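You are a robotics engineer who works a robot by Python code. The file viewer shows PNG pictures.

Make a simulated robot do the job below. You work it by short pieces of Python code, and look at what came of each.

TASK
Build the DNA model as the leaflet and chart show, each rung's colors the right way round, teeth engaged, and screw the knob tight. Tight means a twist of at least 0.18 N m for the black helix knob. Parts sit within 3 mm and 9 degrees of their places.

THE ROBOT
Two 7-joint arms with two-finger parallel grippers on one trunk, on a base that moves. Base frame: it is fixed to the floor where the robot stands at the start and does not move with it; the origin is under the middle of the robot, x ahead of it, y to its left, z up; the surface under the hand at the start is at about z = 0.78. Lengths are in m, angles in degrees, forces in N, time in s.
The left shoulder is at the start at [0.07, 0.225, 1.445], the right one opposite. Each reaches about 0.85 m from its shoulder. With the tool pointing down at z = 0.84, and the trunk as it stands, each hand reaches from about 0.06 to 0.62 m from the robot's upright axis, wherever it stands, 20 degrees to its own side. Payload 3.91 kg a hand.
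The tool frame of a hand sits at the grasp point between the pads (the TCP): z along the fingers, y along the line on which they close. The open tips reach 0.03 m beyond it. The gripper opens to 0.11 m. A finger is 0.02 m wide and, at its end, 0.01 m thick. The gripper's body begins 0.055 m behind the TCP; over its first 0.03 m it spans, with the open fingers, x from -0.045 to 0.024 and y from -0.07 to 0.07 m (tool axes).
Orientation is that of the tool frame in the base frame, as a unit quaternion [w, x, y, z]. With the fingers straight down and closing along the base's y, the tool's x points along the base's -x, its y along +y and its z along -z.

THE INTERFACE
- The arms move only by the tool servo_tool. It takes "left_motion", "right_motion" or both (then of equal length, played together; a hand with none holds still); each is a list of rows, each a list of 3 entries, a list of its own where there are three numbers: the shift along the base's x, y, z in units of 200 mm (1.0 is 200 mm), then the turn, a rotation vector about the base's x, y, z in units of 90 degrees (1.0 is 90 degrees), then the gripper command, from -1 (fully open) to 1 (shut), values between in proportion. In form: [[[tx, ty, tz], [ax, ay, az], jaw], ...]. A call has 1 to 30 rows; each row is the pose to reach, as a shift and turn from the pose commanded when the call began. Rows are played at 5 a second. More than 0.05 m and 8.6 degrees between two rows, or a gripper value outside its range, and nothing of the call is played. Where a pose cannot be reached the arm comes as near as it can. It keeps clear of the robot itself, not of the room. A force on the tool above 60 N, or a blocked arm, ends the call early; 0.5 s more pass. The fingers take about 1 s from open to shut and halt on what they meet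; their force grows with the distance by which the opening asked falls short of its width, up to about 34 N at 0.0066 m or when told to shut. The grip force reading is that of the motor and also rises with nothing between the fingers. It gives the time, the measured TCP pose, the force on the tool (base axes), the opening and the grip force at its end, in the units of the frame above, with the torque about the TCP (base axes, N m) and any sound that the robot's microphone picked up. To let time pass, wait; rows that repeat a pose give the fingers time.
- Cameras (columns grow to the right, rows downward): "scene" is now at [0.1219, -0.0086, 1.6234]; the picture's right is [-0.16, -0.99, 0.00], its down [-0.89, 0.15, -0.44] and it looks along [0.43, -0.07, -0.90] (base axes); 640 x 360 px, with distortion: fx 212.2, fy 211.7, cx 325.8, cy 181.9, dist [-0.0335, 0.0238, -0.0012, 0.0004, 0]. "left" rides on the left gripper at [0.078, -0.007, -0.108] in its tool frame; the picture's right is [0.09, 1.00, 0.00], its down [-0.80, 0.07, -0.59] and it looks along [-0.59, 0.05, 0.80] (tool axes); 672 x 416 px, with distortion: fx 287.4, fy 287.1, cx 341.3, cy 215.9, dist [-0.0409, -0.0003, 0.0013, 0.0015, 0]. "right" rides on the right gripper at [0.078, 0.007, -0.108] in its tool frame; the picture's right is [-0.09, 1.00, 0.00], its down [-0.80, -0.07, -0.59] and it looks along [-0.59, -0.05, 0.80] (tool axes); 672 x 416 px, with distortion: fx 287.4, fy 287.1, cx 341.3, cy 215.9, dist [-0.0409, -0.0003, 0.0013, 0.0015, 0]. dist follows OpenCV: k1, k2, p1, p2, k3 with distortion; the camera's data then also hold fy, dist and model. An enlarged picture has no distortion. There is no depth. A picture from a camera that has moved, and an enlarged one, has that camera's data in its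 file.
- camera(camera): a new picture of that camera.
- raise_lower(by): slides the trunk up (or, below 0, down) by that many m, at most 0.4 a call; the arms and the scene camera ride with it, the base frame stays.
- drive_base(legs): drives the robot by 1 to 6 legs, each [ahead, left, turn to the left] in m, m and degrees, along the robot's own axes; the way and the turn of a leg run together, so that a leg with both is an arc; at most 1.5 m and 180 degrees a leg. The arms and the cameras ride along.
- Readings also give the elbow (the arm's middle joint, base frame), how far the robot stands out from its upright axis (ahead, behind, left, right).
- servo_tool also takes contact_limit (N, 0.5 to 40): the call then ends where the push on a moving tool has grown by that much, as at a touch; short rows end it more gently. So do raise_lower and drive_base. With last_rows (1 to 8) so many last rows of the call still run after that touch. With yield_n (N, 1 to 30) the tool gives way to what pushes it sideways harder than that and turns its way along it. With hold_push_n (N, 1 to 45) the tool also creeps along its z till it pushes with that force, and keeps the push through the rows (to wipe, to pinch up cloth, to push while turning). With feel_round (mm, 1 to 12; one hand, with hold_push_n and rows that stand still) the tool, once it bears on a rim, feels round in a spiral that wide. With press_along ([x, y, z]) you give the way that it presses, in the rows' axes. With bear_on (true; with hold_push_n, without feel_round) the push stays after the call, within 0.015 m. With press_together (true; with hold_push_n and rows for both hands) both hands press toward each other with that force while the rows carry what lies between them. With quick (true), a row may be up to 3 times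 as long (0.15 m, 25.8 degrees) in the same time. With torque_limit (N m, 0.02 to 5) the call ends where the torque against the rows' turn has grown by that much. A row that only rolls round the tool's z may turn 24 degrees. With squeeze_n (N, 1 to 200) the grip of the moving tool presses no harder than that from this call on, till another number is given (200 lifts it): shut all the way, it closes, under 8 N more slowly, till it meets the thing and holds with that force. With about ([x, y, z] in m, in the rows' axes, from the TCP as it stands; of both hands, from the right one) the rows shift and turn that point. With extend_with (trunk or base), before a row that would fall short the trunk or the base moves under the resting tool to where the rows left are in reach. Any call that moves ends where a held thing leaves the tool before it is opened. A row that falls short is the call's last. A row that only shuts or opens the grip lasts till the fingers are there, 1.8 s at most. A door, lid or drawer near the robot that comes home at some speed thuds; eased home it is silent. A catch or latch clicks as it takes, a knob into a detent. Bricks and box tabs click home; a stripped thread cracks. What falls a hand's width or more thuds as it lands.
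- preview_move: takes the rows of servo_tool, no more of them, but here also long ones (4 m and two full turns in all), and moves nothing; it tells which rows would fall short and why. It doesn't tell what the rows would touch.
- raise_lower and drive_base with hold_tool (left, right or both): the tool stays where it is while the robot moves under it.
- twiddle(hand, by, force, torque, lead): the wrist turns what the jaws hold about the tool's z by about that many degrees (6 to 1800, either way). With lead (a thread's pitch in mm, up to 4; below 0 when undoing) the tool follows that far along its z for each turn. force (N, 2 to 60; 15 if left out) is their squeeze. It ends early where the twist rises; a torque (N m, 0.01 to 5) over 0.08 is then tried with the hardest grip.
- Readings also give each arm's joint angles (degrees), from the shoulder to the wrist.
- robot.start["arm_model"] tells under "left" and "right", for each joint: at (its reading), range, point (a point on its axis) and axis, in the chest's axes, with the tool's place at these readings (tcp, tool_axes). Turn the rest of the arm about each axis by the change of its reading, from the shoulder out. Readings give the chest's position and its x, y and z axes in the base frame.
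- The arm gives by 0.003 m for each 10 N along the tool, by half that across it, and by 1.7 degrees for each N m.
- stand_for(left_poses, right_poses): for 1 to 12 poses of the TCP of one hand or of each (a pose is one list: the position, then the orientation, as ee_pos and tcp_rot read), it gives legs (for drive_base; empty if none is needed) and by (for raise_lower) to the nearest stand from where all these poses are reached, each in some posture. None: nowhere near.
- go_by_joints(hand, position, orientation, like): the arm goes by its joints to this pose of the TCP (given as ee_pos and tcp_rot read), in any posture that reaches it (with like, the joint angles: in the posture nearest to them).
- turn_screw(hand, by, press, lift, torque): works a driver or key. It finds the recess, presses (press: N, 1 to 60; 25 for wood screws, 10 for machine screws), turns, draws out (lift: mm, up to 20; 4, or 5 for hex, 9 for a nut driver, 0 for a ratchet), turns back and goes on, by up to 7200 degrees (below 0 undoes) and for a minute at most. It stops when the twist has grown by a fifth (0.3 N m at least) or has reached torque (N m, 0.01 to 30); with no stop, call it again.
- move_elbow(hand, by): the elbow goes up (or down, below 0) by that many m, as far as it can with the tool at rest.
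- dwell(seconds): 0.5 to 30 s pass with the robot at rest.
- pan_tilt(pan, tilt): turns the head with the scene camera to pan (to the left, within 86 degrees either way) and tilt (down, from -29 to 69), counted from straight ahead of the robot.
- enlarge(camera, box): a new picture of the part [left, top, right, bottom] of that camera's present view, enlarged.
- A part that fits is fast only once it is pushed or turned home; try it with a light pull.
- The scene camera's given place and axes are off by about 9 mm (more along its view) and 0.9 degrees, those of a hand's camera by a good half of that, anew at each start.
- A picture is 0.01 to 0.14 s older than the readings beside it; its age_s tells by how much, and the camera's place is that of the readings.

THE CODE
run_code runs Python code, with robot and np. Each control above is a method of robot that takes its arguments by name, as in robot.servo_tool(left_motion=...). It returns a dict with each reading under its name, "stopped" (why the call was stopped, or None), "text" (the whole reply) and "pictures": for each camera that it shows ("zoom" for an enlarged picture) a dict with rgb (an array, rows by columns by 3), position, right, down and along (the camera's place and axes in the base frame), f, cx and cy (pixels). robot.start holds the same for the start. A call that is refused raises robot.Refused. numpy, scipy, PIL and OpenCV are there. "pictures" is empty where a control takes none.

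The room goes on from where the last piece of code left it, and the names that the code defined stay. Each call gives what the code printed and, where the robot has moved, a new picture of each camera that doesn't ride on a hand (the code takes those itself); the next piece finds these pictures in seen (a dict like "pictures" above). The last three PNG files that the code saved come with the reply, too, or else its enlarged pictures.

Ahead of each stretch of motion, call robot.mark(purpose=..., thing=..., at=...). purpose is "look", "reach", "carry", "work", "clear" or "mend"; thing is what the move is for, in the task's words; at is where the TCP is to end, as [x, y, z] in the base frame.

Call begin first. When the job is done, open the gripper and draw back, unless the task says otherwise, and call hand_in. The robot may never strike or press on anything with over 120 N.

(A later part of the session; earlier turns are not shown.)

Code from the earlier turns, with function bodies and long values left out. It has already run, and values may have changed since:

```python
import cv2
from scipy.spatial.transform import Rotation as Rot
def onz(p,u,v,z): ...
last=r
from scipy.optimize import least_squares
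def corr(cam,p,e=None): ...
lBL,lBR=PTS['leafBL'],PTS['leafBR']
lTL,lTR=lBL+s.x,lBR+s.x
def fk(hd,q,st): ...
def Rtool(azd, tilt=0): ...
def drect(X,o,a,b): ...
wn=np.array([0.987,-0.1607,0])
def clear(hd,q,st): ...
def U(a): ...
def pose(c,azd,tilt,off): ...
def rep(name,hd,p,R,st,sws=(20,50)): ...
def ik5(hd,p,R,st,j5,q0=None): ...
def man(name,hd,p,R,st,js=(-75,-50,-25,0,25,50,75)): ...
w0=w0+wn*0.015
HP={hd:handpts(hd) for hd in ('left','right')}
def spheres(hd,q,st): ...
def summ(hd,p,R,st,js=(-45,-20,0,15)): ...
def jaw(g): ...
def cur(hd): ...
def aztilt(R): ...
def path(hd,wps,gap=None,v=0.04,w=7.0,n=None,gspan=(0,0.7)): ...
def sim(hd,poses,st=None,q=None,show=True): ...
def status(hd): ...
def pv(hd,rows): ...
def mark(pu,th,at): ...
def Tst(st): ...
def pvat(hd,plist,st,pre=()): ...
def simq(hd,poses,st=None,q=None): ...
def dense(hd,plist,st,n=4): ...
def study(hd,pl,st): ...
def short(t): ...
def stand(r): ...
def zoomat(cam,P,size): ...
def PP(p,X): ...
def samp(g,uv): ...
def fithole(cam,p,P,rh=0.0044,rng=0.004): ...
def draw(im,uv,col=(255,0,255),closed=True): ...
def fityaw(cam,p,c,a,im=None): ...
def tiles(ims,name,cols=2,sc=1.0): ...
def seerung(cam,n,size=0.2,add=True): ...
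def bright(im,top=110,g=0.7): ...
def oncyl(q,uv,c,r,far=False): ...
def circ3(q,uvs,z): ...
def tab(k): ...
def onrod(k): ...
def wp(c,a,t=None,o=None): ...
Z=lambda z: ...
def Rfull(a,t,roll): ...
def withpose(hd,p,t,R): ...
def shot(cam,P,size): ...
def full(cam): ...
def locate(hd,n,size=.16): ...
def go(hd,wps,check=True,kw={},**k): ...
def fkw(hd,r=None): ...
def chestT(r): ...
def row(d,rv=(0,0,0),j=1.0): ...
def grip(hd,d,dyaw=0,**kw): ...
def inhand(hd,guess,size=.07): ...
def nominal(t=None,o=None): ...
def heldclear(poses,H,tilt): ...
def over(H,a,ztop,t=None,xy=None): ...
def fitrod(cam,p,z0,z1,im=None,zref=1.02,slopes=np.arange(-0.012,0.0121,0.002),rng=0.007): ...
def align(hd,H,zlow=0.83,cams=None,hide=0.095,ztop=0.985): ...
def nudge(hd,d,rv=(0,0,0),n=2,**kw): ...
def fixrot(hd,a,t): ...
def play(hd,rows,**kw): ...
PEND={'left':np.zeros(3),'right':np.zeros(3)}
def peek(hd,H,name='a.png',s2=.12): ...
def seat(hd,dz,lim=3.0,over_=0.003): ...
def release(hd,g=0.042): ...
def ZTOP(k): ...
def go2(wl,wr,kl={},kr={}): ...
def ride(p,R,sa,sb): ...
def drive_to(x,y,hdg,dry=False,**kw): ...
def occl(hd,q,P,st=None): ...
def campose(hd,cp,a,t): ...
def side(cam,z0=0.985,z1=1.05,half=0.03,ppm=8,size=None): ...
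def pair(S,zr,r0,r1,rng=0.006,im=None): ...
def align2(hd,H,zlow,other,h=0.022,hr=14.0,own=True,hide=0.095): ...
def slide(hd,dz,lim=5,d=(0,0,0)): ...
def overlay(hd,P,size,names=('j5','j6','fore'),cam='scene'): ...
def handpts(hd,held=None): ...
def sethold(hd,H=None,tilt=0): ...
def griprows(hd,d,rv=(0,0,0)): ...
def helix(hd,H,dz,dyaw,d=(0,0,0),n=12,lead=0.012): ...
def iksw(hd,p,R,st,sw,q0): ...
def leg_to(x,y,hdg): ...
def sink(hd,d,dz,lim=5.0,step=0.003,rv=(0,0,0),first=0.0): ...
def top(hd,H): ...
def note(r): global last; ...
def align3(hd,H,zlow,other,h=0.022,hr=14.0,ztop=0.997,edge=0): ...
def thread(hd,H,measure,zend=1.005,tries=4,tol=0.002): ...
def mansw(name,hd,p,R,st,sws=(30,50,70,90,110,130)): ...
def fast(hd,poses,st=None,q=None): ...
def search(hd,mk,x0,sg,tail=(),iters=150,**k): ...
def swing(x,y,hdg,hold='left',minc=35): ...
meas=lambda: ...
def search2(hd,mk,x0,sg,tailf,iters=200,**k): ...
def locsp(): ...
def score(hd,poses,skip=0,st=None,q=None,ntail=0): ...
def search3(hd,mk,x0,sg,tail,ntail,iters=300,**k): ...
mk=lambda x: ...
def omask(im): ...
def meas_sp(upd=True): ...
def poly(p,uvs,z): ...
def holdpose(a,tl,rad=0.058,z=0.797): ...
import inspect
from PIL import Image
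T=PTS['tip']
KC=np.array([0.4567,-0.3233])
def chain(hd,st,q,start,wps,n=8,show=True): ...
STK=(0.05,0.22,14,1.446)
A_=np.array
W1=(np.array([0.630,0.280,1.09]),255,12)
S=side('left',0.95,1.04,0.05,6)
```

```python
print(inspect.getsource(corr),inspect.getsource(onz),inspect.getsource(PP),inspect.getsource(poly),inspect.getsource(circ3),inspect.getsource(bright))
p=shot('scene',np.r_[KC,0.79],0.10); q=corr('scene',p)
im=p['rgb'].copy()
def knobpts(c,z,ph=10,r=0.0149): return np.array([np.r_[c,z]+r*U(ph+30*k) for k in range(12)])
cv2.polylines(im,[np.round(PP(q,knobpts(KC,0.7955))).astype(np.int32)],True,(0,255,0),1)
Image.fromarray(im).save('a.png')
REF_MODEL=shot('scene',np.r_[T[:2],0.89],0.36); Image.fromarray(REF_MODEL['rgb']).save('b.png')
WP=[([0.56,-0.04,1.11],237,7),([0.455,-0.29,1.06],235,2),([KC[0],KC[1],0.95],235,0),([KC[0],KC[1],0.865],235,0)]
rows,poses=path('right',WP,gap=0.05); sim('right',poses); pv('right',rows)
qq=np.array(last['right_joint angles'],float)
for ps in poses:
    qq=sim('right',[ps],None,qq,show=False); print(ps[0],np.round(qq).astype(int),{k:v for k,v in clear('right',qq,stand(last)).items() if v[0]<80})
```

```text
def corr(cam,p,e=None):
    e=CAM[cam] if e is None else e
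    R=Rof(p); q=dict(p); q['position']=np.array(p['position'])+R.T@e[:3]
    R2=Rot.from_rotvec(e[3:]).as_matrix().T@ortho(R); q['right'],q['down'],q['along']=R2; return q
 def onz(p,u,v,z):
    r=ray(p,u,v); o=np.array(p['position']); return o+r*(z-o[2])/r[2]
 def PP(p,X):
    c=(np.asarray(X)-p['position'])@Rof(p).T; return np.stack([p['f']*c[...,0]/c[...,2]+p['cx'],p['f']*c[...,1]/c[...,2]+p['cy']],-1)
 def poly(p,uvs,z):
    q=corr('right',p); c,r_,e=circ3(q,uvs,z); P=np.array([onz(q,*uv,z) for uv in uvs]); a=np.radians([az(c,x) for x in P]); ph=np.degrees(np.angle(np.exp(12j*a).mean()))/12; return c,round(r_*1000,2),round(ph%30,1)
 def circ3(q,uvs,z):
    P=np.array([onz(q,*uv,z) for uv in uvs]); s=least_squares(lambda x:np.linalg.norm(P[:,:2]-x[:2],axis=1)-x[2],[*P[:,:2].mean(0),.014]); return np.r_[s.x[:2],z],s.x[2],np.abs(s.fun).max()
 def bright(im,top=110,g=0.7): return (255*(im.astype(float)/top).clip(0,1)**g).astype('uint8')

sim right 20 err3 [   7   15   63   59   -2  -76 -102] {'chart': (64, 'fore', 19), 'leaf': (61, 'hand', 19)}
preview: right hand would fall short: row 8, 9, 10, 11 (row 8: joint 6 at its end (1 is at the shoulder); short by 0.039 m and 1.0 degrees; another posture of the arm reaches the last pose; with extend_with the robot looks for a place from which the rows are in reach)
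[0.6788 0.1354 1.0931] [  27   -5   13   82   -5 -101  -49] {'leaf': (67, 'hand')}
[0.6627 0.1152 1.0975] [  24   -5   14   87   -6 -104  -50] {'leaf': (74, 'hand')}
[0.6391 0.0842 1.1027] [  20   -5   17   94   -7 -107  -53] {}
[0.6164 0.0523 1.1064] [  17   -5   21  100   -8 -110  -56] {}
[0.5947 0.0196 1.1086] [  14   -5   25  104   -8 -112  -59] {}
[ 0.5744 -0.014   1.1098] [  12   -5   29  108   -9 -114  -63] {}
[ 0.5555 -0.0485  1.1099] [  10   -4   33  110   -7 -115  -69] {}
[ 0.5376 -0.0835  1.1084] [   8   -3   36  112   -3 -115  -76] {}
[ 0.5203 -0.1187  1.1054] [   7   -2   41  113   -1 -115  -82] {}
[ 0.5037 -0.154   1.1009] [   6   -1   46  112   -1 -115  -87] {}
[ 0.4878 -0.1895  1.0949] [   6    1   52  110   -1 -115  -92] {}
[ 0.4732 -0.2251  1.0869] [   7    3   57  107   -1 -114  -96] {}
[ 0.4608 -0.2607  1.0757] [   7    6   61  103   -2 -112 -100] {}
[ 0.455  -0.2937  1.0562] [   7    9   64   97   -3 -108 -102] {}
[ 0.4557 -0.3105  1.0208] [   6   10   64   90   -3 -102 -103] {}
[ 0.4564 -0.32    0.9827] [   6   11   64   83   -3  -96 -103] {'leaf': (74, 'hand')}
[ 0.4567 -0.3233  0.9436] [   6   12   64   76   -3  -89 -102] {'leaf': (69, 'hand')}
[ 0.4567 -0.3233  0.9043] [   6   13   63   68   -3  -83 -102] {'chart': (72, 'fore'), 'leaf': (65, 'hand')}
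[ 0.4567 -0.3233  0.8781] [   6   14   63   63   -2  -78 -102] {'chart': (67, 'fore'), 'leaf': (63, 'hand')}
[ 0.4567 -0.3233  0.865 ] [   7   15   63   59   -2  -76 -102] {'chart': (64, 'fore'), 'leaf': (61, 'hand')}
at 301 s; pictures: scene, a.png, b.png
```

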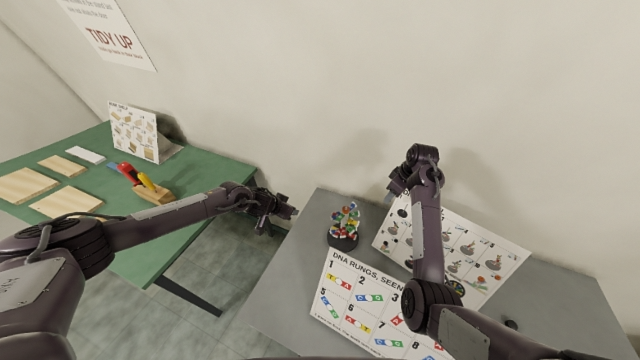

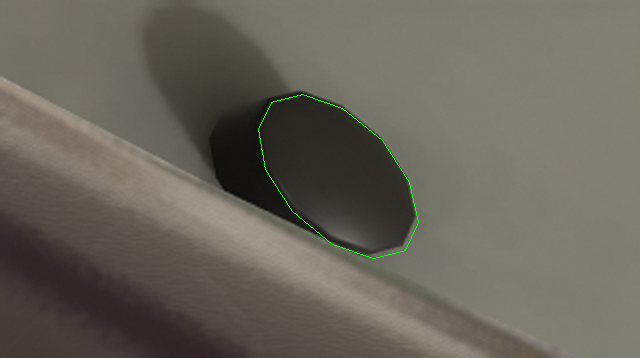

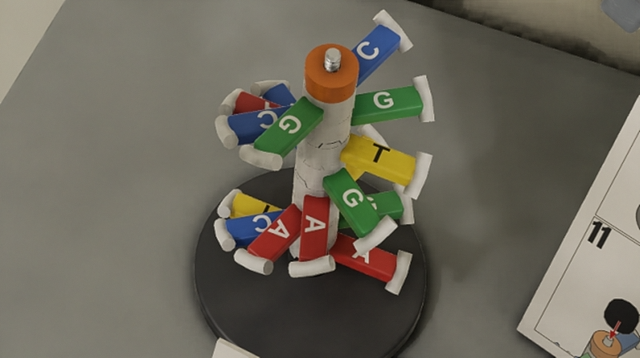

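```python
WP=[([0.585,0.01,1.06],237,7),([0.51,-0.15,1.02],236,4),([0.458,-0.295,0.985],235,1),([KC[0],KC[1],0.92],235,0),([KC[0],KC[1],0.865],235,0)]
rows,poses=path('right',WP,gap=0.05); sim('right',poses); pv('right',rows)
qq=np.array(last['right_joint angles'],float)
for ps in poses:
    qq=sim('right',[ps],None,qq,show=False); print(ps[0],np.round(qq).astype(int),{k:v for k,v in clear('right',qq,stand(last)).items() if v[0]<80})
```

```text
sim right 19 err0 [  5  16  62  59 -13 -75 -92] {'leaf': (44, 'hand', 12)}
preview: every row is in reach
[0.6786 0.1362 1.0886] [  27   -5   12   82   -5 -100  -49] {'leaf': (65, 'hand')}
[0.6623 0.1175 1.0846] [  23   -5   14   86   -6 -102  -50] {'leaf': (69, 'hand')}
[0.6388 0.0887 1.0782] [  19   -5   16   92   -7 -104  -52] {'leaf': (73, 'hand')}
[0.6167 0.059  1.0714] [  15   -5   19   96   -8 -105  -54] {'leaf': (76, 'hand')}
[0.5961 0.0282 1.0643] [  11   -5   23  100   -8 -106  -57] {'leaf': (77, 'hand')}
[ 0.5773 -0.0035  1.0568] [   9   -5   27  102   -9 -106  -60] {'leaf': (76, 'hand')}
[ 0.5601 -0.0361  1.0487] [   7   -5   32  104  -10 -106  -64] {'leaf': (73, 'hand')}
[ 0.5443 -0.0693  1.0403] [   6   -6   37  104  -11 -105  -68] {'leaf': (69, 'hand')}
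[ 0.5295 -0.1029  1.0318] [   5   -5   42  104  -12 -104  -73] {'leaf': (63, 'hand')}
[ 0.5154 -0.1368  1.0233] [   5   -4   48  103  -13 -103  -77] {'leaf': (57, 'hand')}
[ 0.5014 -0.1709  1.0156] [   6   -3   53  101  -14 -103  -81] {'leaf': (52, 'hand')}
[ 0.4872 -0.2053  1.0098] [   6   -1   57   99  -14 -102  -84] {'leaf': (47, 'hand')}
[ 0.4735 -0.2399  1.0039] [   6    2   62   96  -15 -101  -88] {'leaf': (44, 'hand')}
[ 0.4619 -0.2746  0.995 ] [  6   5  65  91 -16 -99 -90] {'leaf': (59, 'hand')}
[ 0.4575 -0.3047  0.9742] [  6   9  66  84 -16 -95 -92] {'leaf': (63, 'hand')}
[ 0.4568 -0.3202  0.9401] [  5  12  66  75 -15 -89 -92] {'leaf': (66, 'hand')}
[ 0.4567 -0.3233  0.9027] [  4  14  64  68 -14 -82 -92] {'leaf': (65, 'hand')}
[ 0.4567 -0.3233  0.8776] [  5  16  63  62 -13 -77 -92] {'chart': (76, 'fore'), 'leaf': (63, 'hand')}
[ 0.4567 -0.3233  0.865 ] [  5  16  62  59 -13 -75 -92] {'chart': (74, 'fore'), 'leaf': (61, 'hand')}
at 301 s; pictures: scene
```

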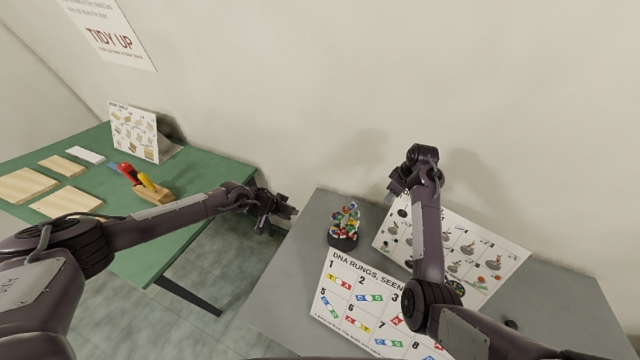

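```python
WP=[([0.585,0.01,1.062],237,7),([0.503,-0.15,1.03],236,4),([0.454,-0.29,0.995],235,1),([KC[0],KC[1],0.92],235,0),([KC[0],KC[1],0.85],235,0)]
mark('reach','black helix knob',[KC[0],KC[1],0.812])
go('right',WP,gap=0.05)
p=shot('right',np.r_[KC,0.79],0.10); q=corr('right',p)
im=bright(p['rgb'],200); cv2.polylines(im,[np.round(PP(q,knobpts(KC,0.7955))).astype(np.int32)],True,(0,255,0),1)
tiles([im,full('right')],'a.png')
```

```text
sim right 19 err0 [  5  18  61  55 -11 -72 -93] {'leaf': (56, 'hand', 11)}
preview: every row is in reach
right [ 0.4562 -0.3236  0.8501] az 235.0 tilt 0.1 roll 0.1 gap 0.0493 gf 0.1 F [0.0, -0.2, 0.3] M [0.01, 0.03, 0.0] q [  5  18  62  55 -14 -72 -90] {}
  chest [0.0482, 0.2193, 1.4457] t 305.7
  miss mm [-0.5 -0.3  0.1]
at 306 s; pictures: scene, a.png
```

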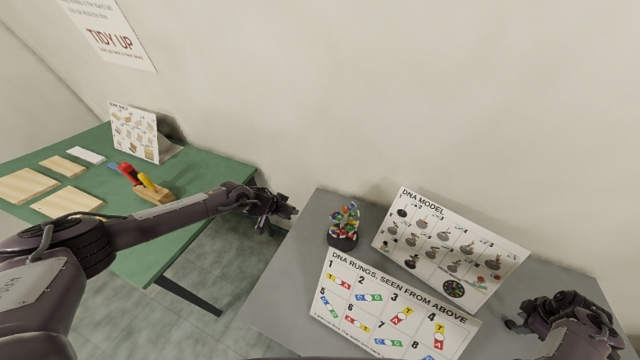

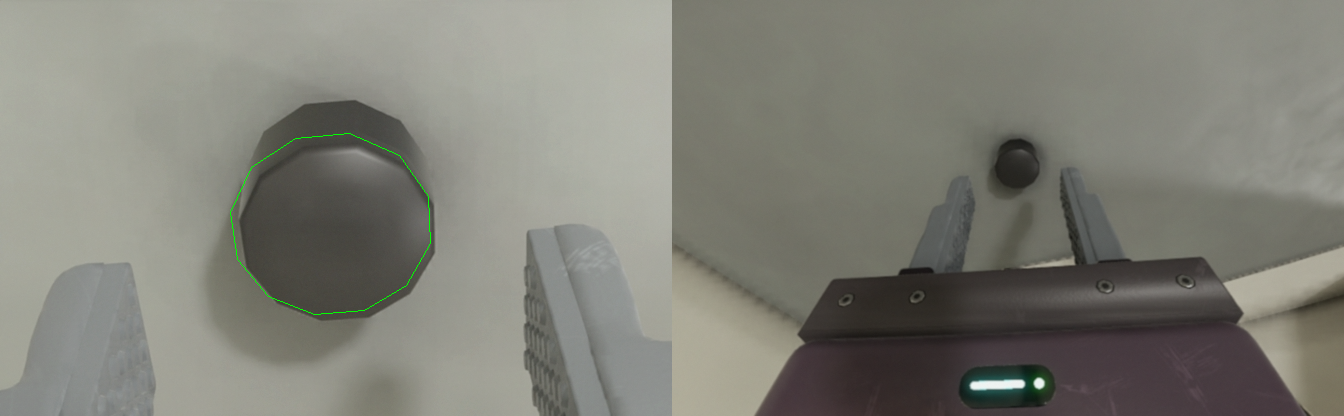

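```python
pk=shot('right',np.r_[KC,0.79],0.07); Image.fromarray(bright(pk['rgb'],180)).resize((1344,832),Image.LANCZOS).save('a.png')
p=robot.enlarge(camera='scene',box=[370,222,460,272.6])['pictures']['zoom']; Image.fromarray(p['rgb']).resize((1280,720),Image.LANCZOS).save('b.png')
```

```text
at 306 s; pictures: a.png, b.png
```

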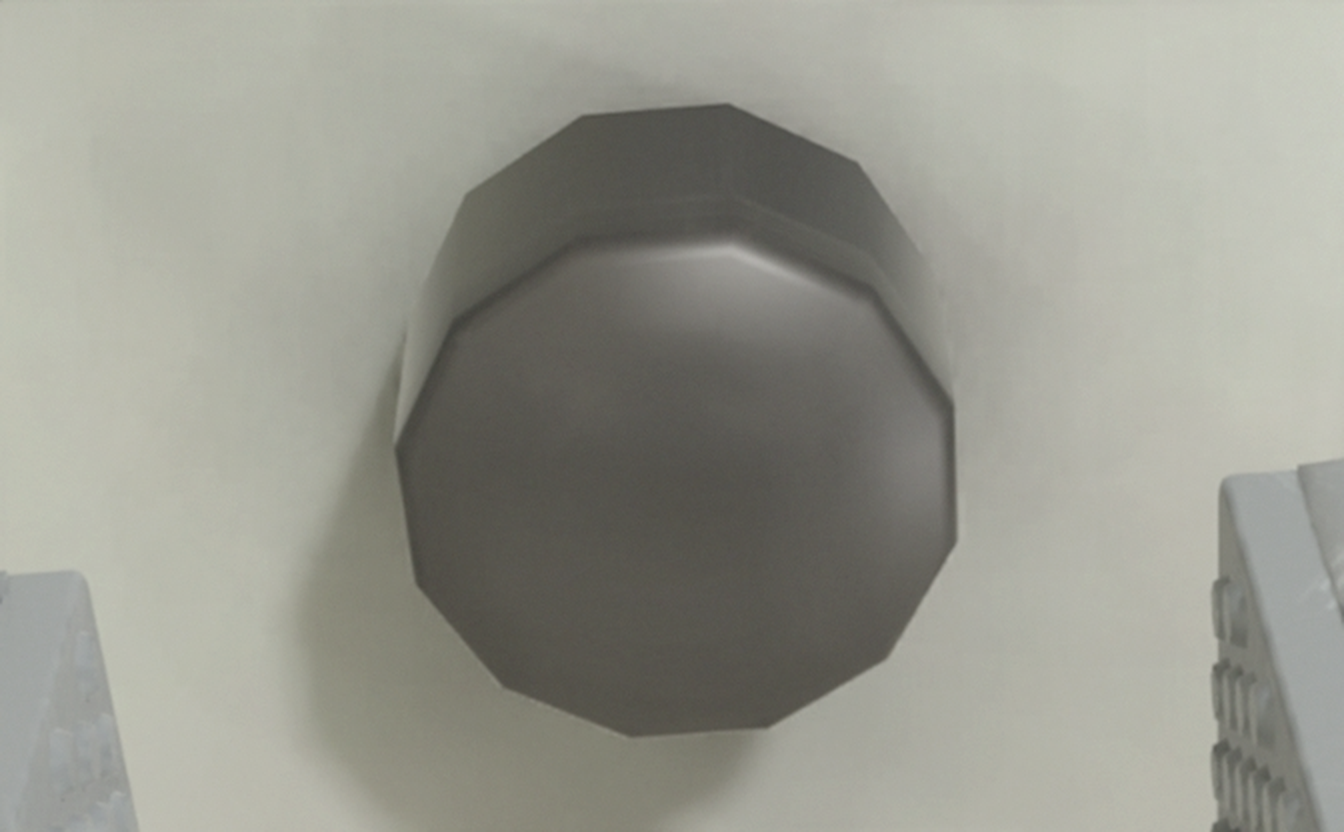

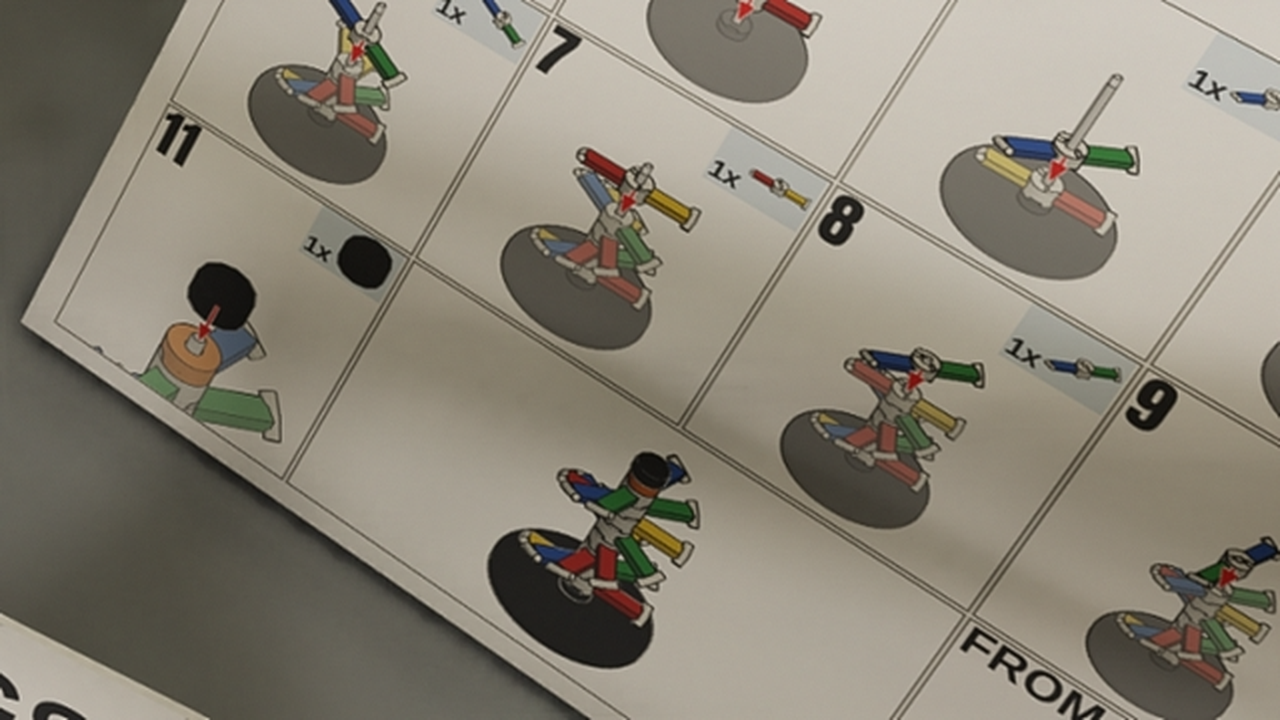

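```python
tp=(np.array([(394,450),(416,583),(504,688),(630,738),(768,728),(887,658),(957,541),(953,407)])-.5)/2; bt=(np.array([(467,193),(583,116),(728,103),(857,162)])-.5)/2
qk=corr('right',pk)
def fk_(x,zb):
    e=[]
    for uvs,z in ((tp,x[4]),(bt,zb)):
        M=PP(qk,knobpts(x[:2],z,x[2],x[3]))
        for uv in uvs: e+=list((M-uv)[np.linalg.norm(M-uv,axis=1).argmin()])
    return np.array(e)
for zb in (0.777,0.779,0.781):
    s=least_squares(fk_,[*KC,10,0.015,0.7965],args=(zb,),x_scale=[.001,.001,1,.001,.001]); print(zb,np.round(s.x,5),np.abs(s.fun).max(), 'tool',cur('right')[1].T@(np.r_[s.x[:2],zb]-cur('right')[0]))
# finger tips in the picture against the model
p,R=cur('right'); g=last['right_finger_gap']
for sy in (-1,1): print(PP(qk,p+R@[0.0075,sy*g/2,0.03])*2, PP(qk,p+R@[0.01,sy*g/2,0.03])*2)
print(cur('right')[0])
```

```text
0.777 [ 0.4574 -0.3208  9.6767  0.0149  0.7939] 1.9277516589329764 tool [-0.0029  0.0005  0.0731]
0.779 [ 0.4568 -0.3215  9.6767  0.0147  0.7957] 1.9277515548017163 tool [-0.002   0.0006  0.0711]
0.781 [ 0.4562 -0.3223  9.6767  0.0145  0.7975] 1.927751701352122 tool [-0.001   0.0006  0.0691]
[103.6881 604.7185] [ 93.6322 555.2232]
[1209.2555  515.5752] [1209.4646  464.3483]
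[ 0.4562 -0.3236  0.8501]
at 306 s; pictures: none, as the robot has not moved
```

```python
KC=np.array([0.4570,-0.3212])
go('right',[([KC[0],KC[1],0.8135],235,0)],v=0.012)
pk2=shot('right',np.r_[KC,0.79],0.07); Image.fromarray(bright(pk2['rgb'],180)).resize((1344,832),Image.LANCZOS).save('a.png'); P2=cur('right')
```

```text
sim right 6 err0 [  6  21  58  44 -11 -65 -91] {'leaf': (55, 'hand', 4)}
preview: every row is in reach
right [ 0.4574 -0.3229  0.8161] az 235.0 tilt 0.1 roll 0.2 gap 0.0493 gf 0.0 F [0.0, -0.5, 0.1] M [0.0, -0.03, -0.03] q [  6  21  59  44 -12 -65 -91] {'leaf': (58, 'hand')}
  chest [0.0484, 0.2193, 1.4457] t 307.2
  miss mm [ 0.4 -1.7  2.6]
at 307 s; pictures: scene, a.png
```

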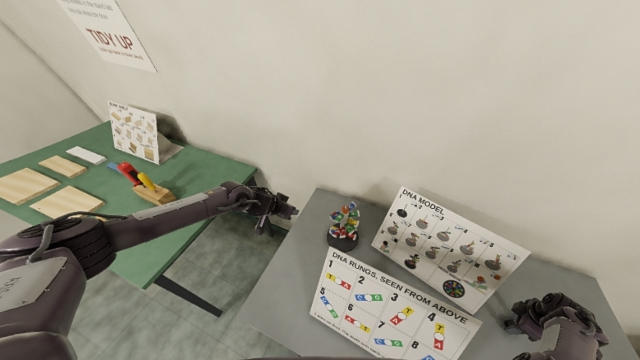

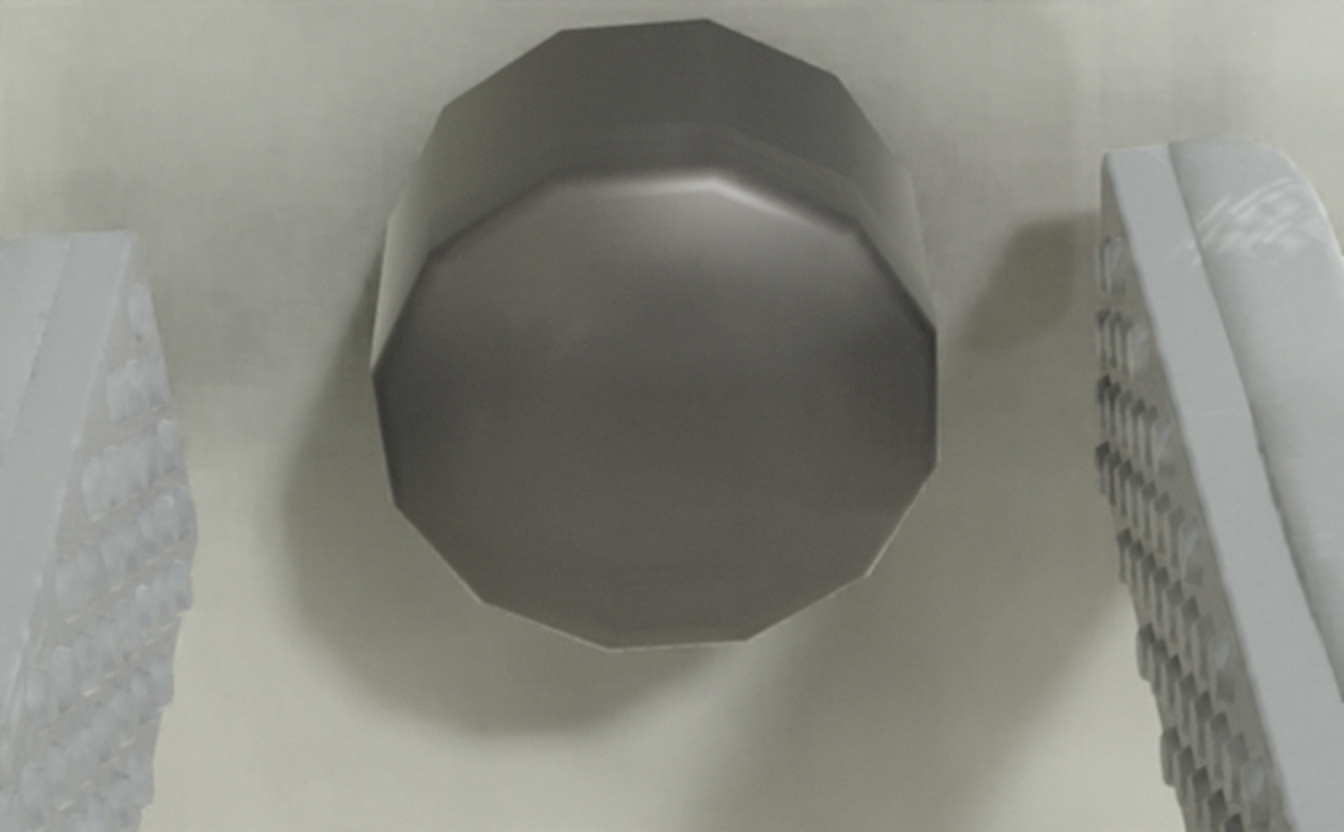

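```python
tp1,bt1,qk1=tp,bt,qk
tp=(np.array([(370,374),(393,505),(478,601),(607,650),(748,640),(868,575),(938,464),(936,331)])-.5)/2; bt=(np.array([(444,107),(561,30),(707,18),(836,75)])-.5)/2
qk=corr('right',pk2)
for zb in (0.775,0.777,0.779,0.781):
    s=least_squares(fk_,[*KC,10,0.015,0.7965],args=(zb,),x_scale=[.001,.001,1,.001,.001]); print(zb,np.round(s.x*1000,2),np.abs(s.fun).max(), 'tool',cur('right')[1].T@(np.r_[s.x[:2],zb]-cur('right')[0]))
p,R=cur('right'); g=last['right_finger_gap']
for sy in (-1,1): print(PP(qk,p+R@[0.01,sy*g/2,0.03])*2, PP(qk,p+R@[-0.01,sy*g/2,0.03])*2)
print(PEND, pk2.keys())
```

```text
0.775 [ 456.97 -321.22 9629.74   15.14  791.82] 1.7949850889151548 tool [-0.0011  0.0012  0.0411]
0.777 [ 456.28 -322.09 9629.74   14.94  793.6 ] 1.7949850958297873 tool [0.0001 0.0012 0.0391]
0.779 [ 455.59 -322.96 9629.74   14.74  795.38] 1.7949848058354405 tool [0.0012 0.0013 0.0371]
0.781 [ 454.91 -323.84 9629.74   14.54  797.16] 1.7949848214417443 tool [0.0023 0.0014 0.0351]
[144.6118 219.2579] [208.9474 535.9183]
[1094.4129  141.9049] [1093.0769  469.2914]
{'left': array([0., 0., 0.]), 'right': array([0., 0., 0.])} dict_keys(['position', 'right', 'down', 'along', 'f', 'cx', 'cy', 'age_s', 'rgb', 'raw'])
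at 307 s; pictures: none, as the robot has not moved
```

```python
p,R=cur('right'); d=R@[0,0.0011,0]-Z(0.004)
play('right',griprows('right',d),squeeze_n=200)
pk3=shot('right',np.r_[KC,0.79],0.07); Image.fromarray(bright(pk3['rgb'],180)).resize((1344,832),Image.LANCZOS).save('a.png'); P3=cur('right')
```

```text
right [ 0.4575 -0.3231  0.8104] az 235.0 tilt 0.0 roll 0.0 gap 0.0286 gf 33.7 F [0.3, -0.3, 0.9] M [0.01, 0.0, -0.03] q [  7  22  59  42 -12 -64 -91] {'leaf': (58, 'hand')}
  chest [0.0482, 0.2194, 1.4457] t 309.1
at 309 s; pictures: scene, a.png
```

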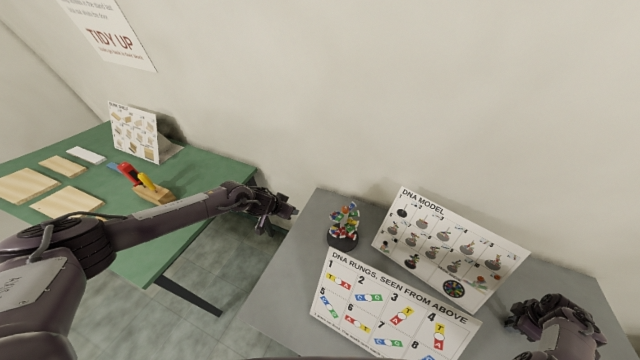

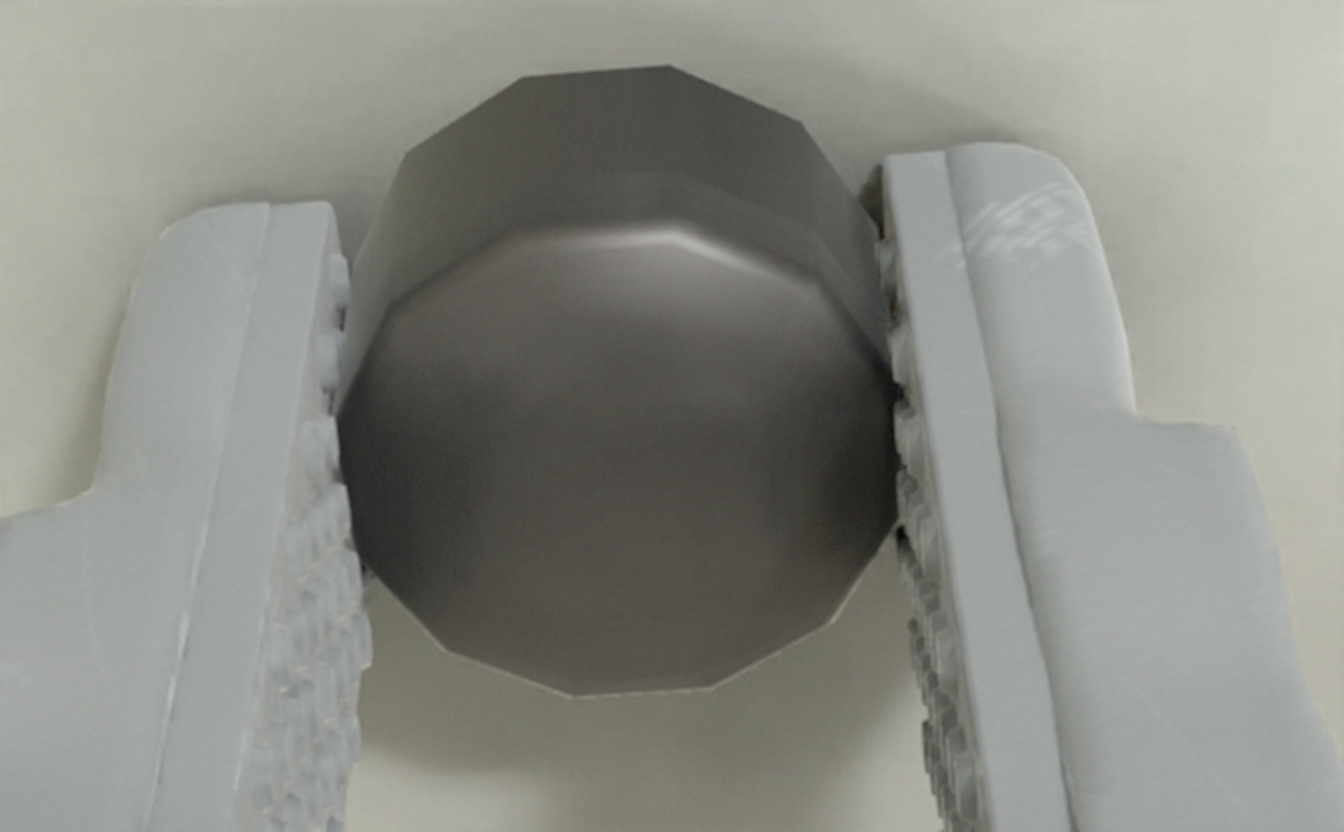

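```python
tp=(np.array([(442,650),(571,697),(711,688),(831,623)])-.5)/2; bt=(np.array([(405,153),(523,77),(669,65),(801,121)])-.5)/2
qk=corr('right',pk3)
for zb in (0.775,0.777,0.779):
    s=least_squares(fk_,[*KC,10,0.015,0.7965],args=(zb,),x_scale=[.001,.001,1,.001,.001]); print(zb,np.round(s.x*1000,2),np.abs(s.fun).max(), 'tool',cur('right')[1].T@(np.r_[s.x[:2],zb]-cur('right')[0]))
sethold('left')
AIM=np.array([0.6445,0.3003])
WR=[([KC[0],KC[1]-.002,0.90],235,0),([0.454,-0.29,0.995],235,1),([0.503,-0.15,1.03],238,4),([0.575,0.02,1.06],243,5),([0.628,0.20,1.075],250,2),([AIM[0],AIM[1],1.062],255,0)]
WL=campose('left',np.r_[T[:2],1.07]+0.27*U(136),136,27); print(WL)
n=len(path('right',WR)[0]); rr,pr=path('right',WR); rl,pl=path('left',[WL],n=n,gap=0.042)
qq=np.array(last['right_joint angles'],float)
for ps in pr:
    qq=sim('right',[ps],None,qq,show=False); print(ps[0],np.round(qq).astype(int),{k:v for k,v in clear('right',qq,stand(last)).items() if v[0]<80})
ql=sim('left',pl)
print(robot.preview_move(left_motion=rl,right_motion=rr)['text'][:500])
chain('left',stand(last),ql,WL,[(holdpose(138,45,0.12,0.86)[0],138,45),(holdpose(138,45)[0],138,45)]);
```

```text
0.775 [ 458.69 -322.06 9756.99   15.2   791.92] 1.33992622273135 tool [-0.0015 -0.0004  0.0354]
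0.777 [ 457.95 -322.95 9756.99   15.    793.69] 1.3399260905443384 tool [-0.0004 -0.0003  0.0334]
0.779 [ 457.21 -323.84 9756.99   14.79  795.46] 1.33992612616305 tool [ 0.0008 -0.0002  0.0314]
(array([0.5423, 0.4092, 1.0082]), 136, 27)
[ 0.4575 -0.3231  0.8235] [  6  20  59  47 -13 -67 -90] {'chart': (73, 'fore'), 'leaf': (57, 'hand')}
[ 0.4574 -0.3232  0.8497] [  5  18  61  55 -14 -72 -90] {'chart': (75, 'fore'), 'leaf': (60, 'hand')}
[ 0.4571 -0.3232  0.8889] [  4  15  63  65 -16 -80 -89] {'chart': (79, 'fore'), 'leaf': (64, 'hand')}
[ 0.4564 -0.32    0.9279] [  4  12  65  74 -17 -87 -90] {'leaf': (65, 'hand')}
[ 0.455  -0.3085  0.9654] [  5   9  67  83 -18 -94 -90] {'leaf': (64, 'hand')}
[ 0.4542 -0.2868  0.9974] [  6   6  67  91 -18 -99 -90] {'leaf': (68, 'hand')}
[ 0.4634 -0.2514  1.0111] [   7    2   64   97  -17 -102  -88] {'leaf': (57, 'hand')}
[ 0.4769 -0.2154  1.0186] [   7   -2   60  100  -17 -104  -85] {'leaf': (56, 'hand')}
[ 0.4914 -0.1794  1.0247] [   6   -4   55  103  -17 -105  -82] {'leaf': (61, 'hand')}
[ 0.5056 -0.1434  1.0314] [   6   -6   50  105  -16 -105  -78] {'leaf': (67, 'hand')}
[ 0.5205 -0.1078  1.0387] [   6   -6   44  106  -16 -106  -74] {'leaf': (72, 'hand')}
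[ 0.5363 -0.0726  1.0456] [   6   -7   38  106  -15 -107  -69] {'leaf': (77, 'hand')}
[ 0.5522 -0.0372  1.0519] [   7   -6   33  105  -15 -107  -65] {}
[ 0.5671 -0.0013  1.0573] [   8   -6   27  104  -14 -107  -61] {}
[0.5803 0.0354 1.0618] [  10   -6   21  102  -14 -107  -57] {}
[0.5928 0.0723 1.0661] [  12   -5   16   99  -13 -107  -53] {}
[0.6046 0.1096 1.07  ] [  15   -5   10   95  -13 -107  -49] {}
[0.6154 0.1472 1.0731] [  18   -5    5   90  -12 -107  -45] {}
[0.6248 0.1852 1.0748] [  22   -5    0   85  -11 -106  -43] {}
[0.6327 0.2237 1.074 ] [  26   -6   -4   78  -10 -104  -40] {'rodhand': (72, 'hand')}
[0.6392 0.2621 1.0692] [  31   -8   -8   71   -9 -102  -39] {'rodhand': (45, 'hand')}
[0.6429 0.2876 1.0645] [  34   -9  -10   65   -9 -100  -38] {'rodhand': (37, 'hand')}
[0.6445 0.3003 1.062 ] [ 36 -10 -11  61  -9 -99 -37] {'rodhand': (37, 'hand')}
sim left 23 err0 [ 66  35 -94  85 -43 -11  72] {}
every row is in reach
sim left 16 err0 [ 43   3 -98  25  -6  15  57] {'chart': (61, 'hand', 3), 'rodhand': (52, 'hand', 15)}
at 309 s; pictures: scene
```

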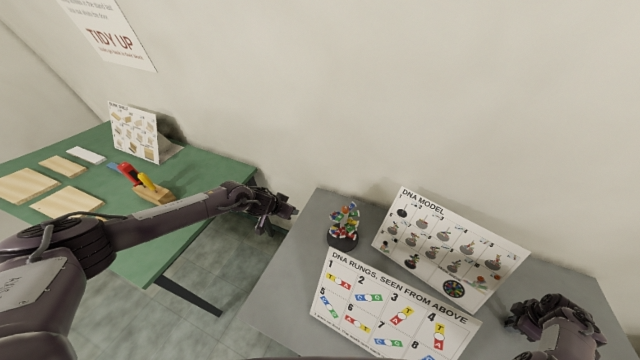

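```python
st=stand(last); print(st,last['right_elbow'] if 'right_elbow' in last else [k for k in last if 'elbow' in k], fk('right',np.array(last['right_joint angles'],float),st)[2][3])
for z in (1.07,1.046):
    for sw in (5,15,25,35,45):
        q,e=iksw('right',np.r_[AIM,z],Rtool(290,0),st,sw,np.array([36,-8,20,61,-40,-90,-37.]))
        print(z,sw,np.round(q),round(e,1),fk('right',q,st)[2][3],{k:v for k,v in clear('right',q,st).items() if v[0]<100})
# full circle of the hand over the rod against wall and leaflet
for a in range(0,360,30):
    X=HP['right']@Rtool(a,0).T+np.r_[AIM,1.034]
    XL=HP['left']@Rtool(*WL[1:]).T+WL[0]
    print(a,int(((w0-X)@wn).min()*1000),int(drect(X,lBL,lBR-lBL,lTL-lBL).min()*1000),int(np.linalg.norm(X[:,None]-XL[None],axis=2).min()*1000),end=' | ')
```

```text
(0.0482, 0.2194, np.float64(14.229405805532139), 1.4457) [0.2375, -0.0952, 1.1768] [ 0.2404 -0.0966  1.1763]
1.07 5 [ 44. -10.  -0.  50. -58. -99. -30.] 0.0 [0.366  0.1218 1.2464] {'rodhand': (42, 'hand')}
1.07 15 [ 49.  -9.  -2.  41. -74. -94. -14.] 0.0 [0.3875 0.1181 1.2682] {'rodhand': (42, 'hand')}
1.07 25 [ 53.  -7.  -7.  36. -80. -89.  -7.] 0.0 [0.4004 0.1135 1.2827] {'rodhand': (42, 'hand')}
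1.07 35 [ 56.  -5. -13.  33. -83. -82.  -2.] 0.0 [0.41   0.1095 1.2946] {'rodhand': (42, 'hand')}
1.07 45 [ 58.  -4. -19.  31. -84. -76.   2.] 0.8 [0.4172 0.1069 1.3051] {'rodhand': (42, 'hand')}
1.046 5 [ 40.  -9.  -6.  53. -41. -95. -44.] 0.0 [0.3538 0.1136 1.231 ] {'rodhand': (32, 'hand')}
1.046 15 [ 46.  -7.  -6.  44. -62. -91. -24.] 0.0 [0.3784 0.1104 1.2534] {'rodhand': (32, 'hand')}
1.046 25 [ 50.  -6. -10.  38. -70. -85. -15.] 0.0 [0.3934 0.1068 1.2695] {'rodhand': (32, 'hand')}
1.046 35 [ 53.  -4. -16.  34. -75. -80.  -8.] 0.0 [0.4043 0.104  1.2828] {'rodhand': (32, 'hand')}
1.046 45 [ 56.  -3. -22.  32. -78. -73.  -4.] 0.0 [0.4128 0.1021 1.2947] {'rodhand': (32, 'hand')}
0 134 162 63 | 30 144 162 68 | 60 180 164 74 | 90 181 171 78 | 120 172 185 59 | 150 182 170 57 | 180 191 162 68 | 210 174 162 74 | 240 176 164 69 | 270 185 176 63 | 300 169 166 76 | 330 139 168 77 |
at 309 s; pictures: none, as the robot has not moved
```

```python
WR=[([KC[0],KC[1]-.002,0.90],235,0),([0.454,-0.29,0.995],238,0),([0.503,-0.15,1.035],258,0),([0.575,0.02,1.06],288,0),([0.612,0.14,1.075],308,0)]
WL=campose('left',np.r_[T[:2],1.062]+0.29*U(136),136,27); print(WL)
rr,pr=path('right',WR); n=len(rr); rl,pl=path('left',[WL],n=n,gap=0.042)
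qq=np.array(last['right_joint angles'],float)
for ps in pr:
    qq=sim('right',[ps],None,qq,show=False); print(ps[0],np.round(qq).astype(int),{k:v for k,v in clear('right',qq,stand(last)).items() if v[0]<80})
ql=sim('left',pl)
print(robot.preview_move(left_motion=rl,right_motion=rr)['text'][:500])
QE,e=iksw('right',np.r_[AIM,1.066],Rtool(46,0),st,26,np.array([50,-8,-7,41,-70,-90,-127.])); print(QE,e)
for u in np.linspace(0,1,11):
    q=qq*(1-u)+QE*u; t,R,_,_=fk('right',q,st); print(t,np.round(np.degrees(np.arccos(-R[2,2])),1),{k:v for k,v in clear('right',q,st).items() if v[0]<80})
chain('right',st,QE,(np.r_[AIM,1.066],46,0),[(np.r_[AIM,1.045],46,0)]);chain('right',st,QE,(np.r_[AIM,1.066],46,0),[(np.r_[AIM,1.034],46,0)]);
```

```text
(array([0.5279, 0.4231, 1.0002]), 136, 27)
[ 0.4575 -0.3231  0.8233] [  6  20  59  47 -13 -67 -90] {'chart': (73, 'fore'), 'leaf': (57, 'hand')}
[ 0.4574 -0.3232  0.8492] [  5  18  61  55 -14 -72 -90] {'chart': (75, 'fore'), 'leaf': (59, 'hand')}
[ 0.4571 -0.3232  0.8881] [  4  15  63  65 -16 -79 -89] {'chart': (79, 'fore'), 'leaf': (63, 'hand')}
[ 0.4564 -0.3202  0.9267] [  4  12  65  74 -17 -86 -90] {'leaf': (65, 'hand')}
[ 0.455  -0.3089  0.9638] [  5  10  66  82 -18 -93 -90] {'leaf': (63, 'hand')}
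[ 0.454  -0.2884  0.9964] [  6   6  66  91 -19 -99 -91] {'leaf': (67, 'hand')}
[ 0.4624 -0.2545  1.0127] [   6    2   63   97  -20 -102  -91] {'leaf': (58, 'hand')}
[ 0.4755 -0.2191  1.0218] [   6    0   59  101  -21 -104  -91] {'leaf': (58, 'hand')}
[ 0.4897 -0.1836  1.0288] [   5   -2   54  103  -23 -105  -91] {'leaf': (63, 'hand')}
[ 0.5038 -0.148   1.0354] [   5   -4   49  105  -24 -107  -90] {'leaf': (68, 'hand')}
[ 0.5183 -0.1126  1.0417] [   6   -5   44  106  -25 -108  -89] {'leaf': (73, 'hand')}
[ 0.534  -0.0775  1.0471] [   7   -5   39  105  -27 -109  -89] {'leaf': (77, 'hand')}
[ 0.5498 -0.0423  1.0519] [   8   -6   34  104  -28 -110  -89] {}
[ 0.5648 -0.0068  1.0565] [  10   -6   29  102  -30 -110  -89] {}
[0.5783 0.0293 1.0612] [  12   -6   24   99  -31 -111  -89] {}
[0.5904 0.0659 1.066 ] [  14   -6   20   96  -32 -111  -89] {}
[0.6017 0.1028 1.0706] [  17   -7   16   93  -33 -111  -89] {}
[0.6087 0.1276 1.0735] [  19   -7   13   90  -34 -111  -90] {}
[0.612 0.14  1.075] [  21   -8   12   88  -34 -111  -90] {}
sim left 19 err0 [ 65  38 -95  87 -41 -11  71] {}
every row is in reach
[  52.6336   -6.3903   -7.877    36.4725  -78.5181  -87.5983 -123.4303] 4.593605679915876e-13
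code151:11: RuntimeWarning: invalid value encountered in arccos
  q=qq*(1-u)+QE*u; t,R,_,_=fk('right',q,st); print(t,np.round(np.degrees(np.arccos(-R[2,2])),1),{k:v for k,v in clear('right',q,st).items() if v[0]<80})
[0.612 0.14  1.075] nan {}
[0.6258 0.1642 1.0732] 1.2 {}
[0.637  0.1879 1.0719] 2.3 {'rodhand': (79, 'hand')}
[0.6457 0.2105 1.0709] 3.2 {'rodhand': (57, 'hand')}
[0.6517 0.2315 1.07  ] 3.8 {'rodhand': (39, 'hand')}
[0.6553 0.2505 1.0691] 4.1 {'rodhand': (26, 'hand')}
[0.6567 0.2669 1.0682] 4.0 {'rodhand': (22, 'hand')}
[0.656  0.2804 1.0674] 3.6 {'rodhand': (24, 'hand')}
[0.6536 0.2906 1.0666] 2.8 {'rodhand': (29, 'hand')}
[0.6496 0.2973 1.0661] 1.6 {'rodhand': (35, 'hand')}
[0.6445 0.3003 1.066 ] nan {'rodhand': (39, 'hand')}
sim right 8 err0 [  51   -5  -13   36  -72  -83 -128] {'rodhand': (32, 'hand', 6)}
sim right 8 err0 [  51   -4  -15   36  -69  -80 -130] {'rodhand': (32, 'hand', 4)}
at 309 s; pictures: scene
```

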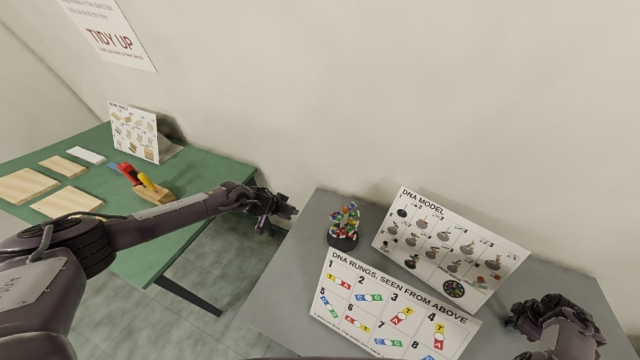

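```python
mark('carry','black helix knob',np.r_[AIM,1.045])
go2([WL],WR)
p,R=cur('right'); a=shot('right',p+R@[0,0,0.0204],0.07)
tiles([bright(a['rgb'],180),full('left')],'a.png')
qq=np.array(last['right_joint angles'],float); st=stand(last)
QE,e=iksw('right',np.r_[AIM,1.066],Rtool(46,0),st,24,np.array([50,-8,-7,41,-70,-90,-127.])); print(QE,e)
for u in np.linspace(0,1,6):
    q=qq*(1-u)+QE*u; t,R,_,_=fk('right',q,st); print(t,{k:v for k,v in clear('right',q,st).items() if v[0]<80})
```

```text
sim left 19 err0 [ 65  38 -95  87 -41 -11  71] {}
sim right 19 err0 [  21   -8   12   88  -34 -111  -90] {'leaf': (57, 'hand', 0)}
every row is in reach
left [0.5283 0.4242 1.0007] az 136.4 tilt 27.0 roll 0.1 gap 0.0423 gf 0.0 F [0.2, 0.1, -0.1] M [-0.02, -0.06, 0.01] q [ 65  39 -95  89 -41 -12  72] {}
right [0.6116 0.141  1.0732] az 307.9 tilt 0.2 roll -0.1 gap 0.0286 gf 33.9 F [-0.1, 0.2, -0.5] M [0.02, -0.02, -0.02] q [  20   -8   12   90  -34 -111  -90] {}
[  51.762    -6.5724   -6.6392   37.5614  -79.4329  -88.8652 -123.0881] 7.130512286111007e-13
[0.6109 0.14   1.0772] {}
[0.6361 0.1874 1.0735] {}
[0.6511 0.2308 1.0711] {'rodhand': (40, 'hand')}
[0.6563 0.2662 1.069 ] {'rodhand': (23, 'hand')}
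[0.6534 0.2901 1.067 ] {'rodhand': (29, 'hand')}
[0.6445 0.3003 1.066 ] {'rodhand': (39, 'hand')}
at 314 s; pictures: scene, a.png
```

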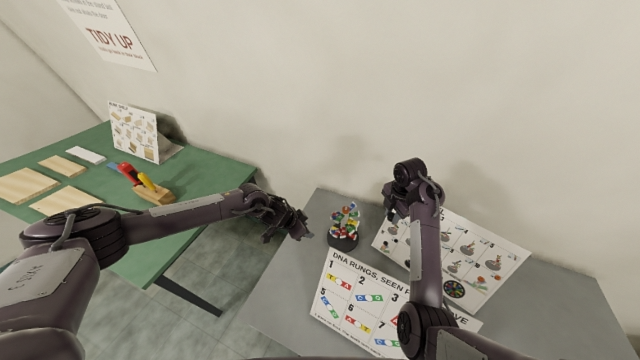

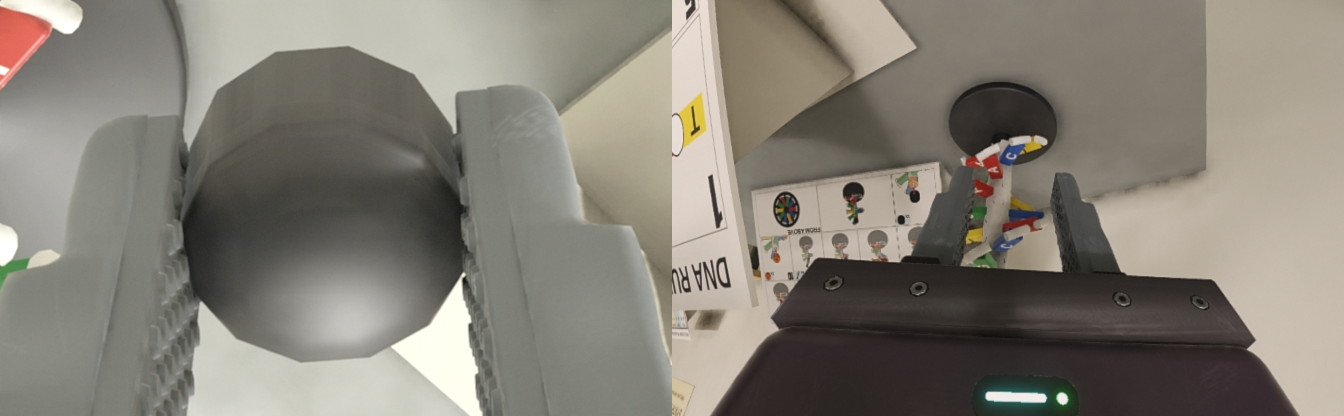

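```python
pdisc=shot('left',np.r_[T[:2],0.80],0.2); Image.fromarray(bright(pdisc['rgb'],160)).resize((1344,832),Image.LANCZOS).save('b.png')
def quat(R): x=Rot.from_matrix(R).as_quat(); return [float(x[3]),float(x[0]),float(x[1]),float(x[2])]
note(robot.go_by_joints(hand='right',position=[float(x) for x in np.r_[AIM,1.067]],orientation=quat(Rtool(46,0)),like=[float(x) for x in QE])); status('right'); status('left'); print(last['time'],last['chest position'])
p,R=cur('right'); a=shot('right',p+R@[0,0,0.04],0.11); b=shot('scene',np.r_[T[:2],1.02],0.14)
tiles([bright(a['rgb'],200),b['rgb']],'a.png')
```

```text
right [0.6448 0.3008 1.0687] az 46.1 tilt -0.1 roll 0.2 gap 0.0286 gf 33.5 F [0.0, 0.4, -0.1] M [0.01, -0.02, -0.02] q [  50   -8   -1   41  -81  -94 -124] {'rodhand': (44, 'hand')}
left [0.5278 0.4251 1.001 ] az 136.4 tilt 27.0 roll 0.1 gap 0.0423 gf 0.1 F [0.1, 1.0, 1.1] M [-0.01, -0.03, -0.02] q [ 65  39 -95  89 -41 -12  72] {}
317.0 [0.0501, 0.2223, 1.4469]
at 317 s; pictures: scene, b.png, a.png
```

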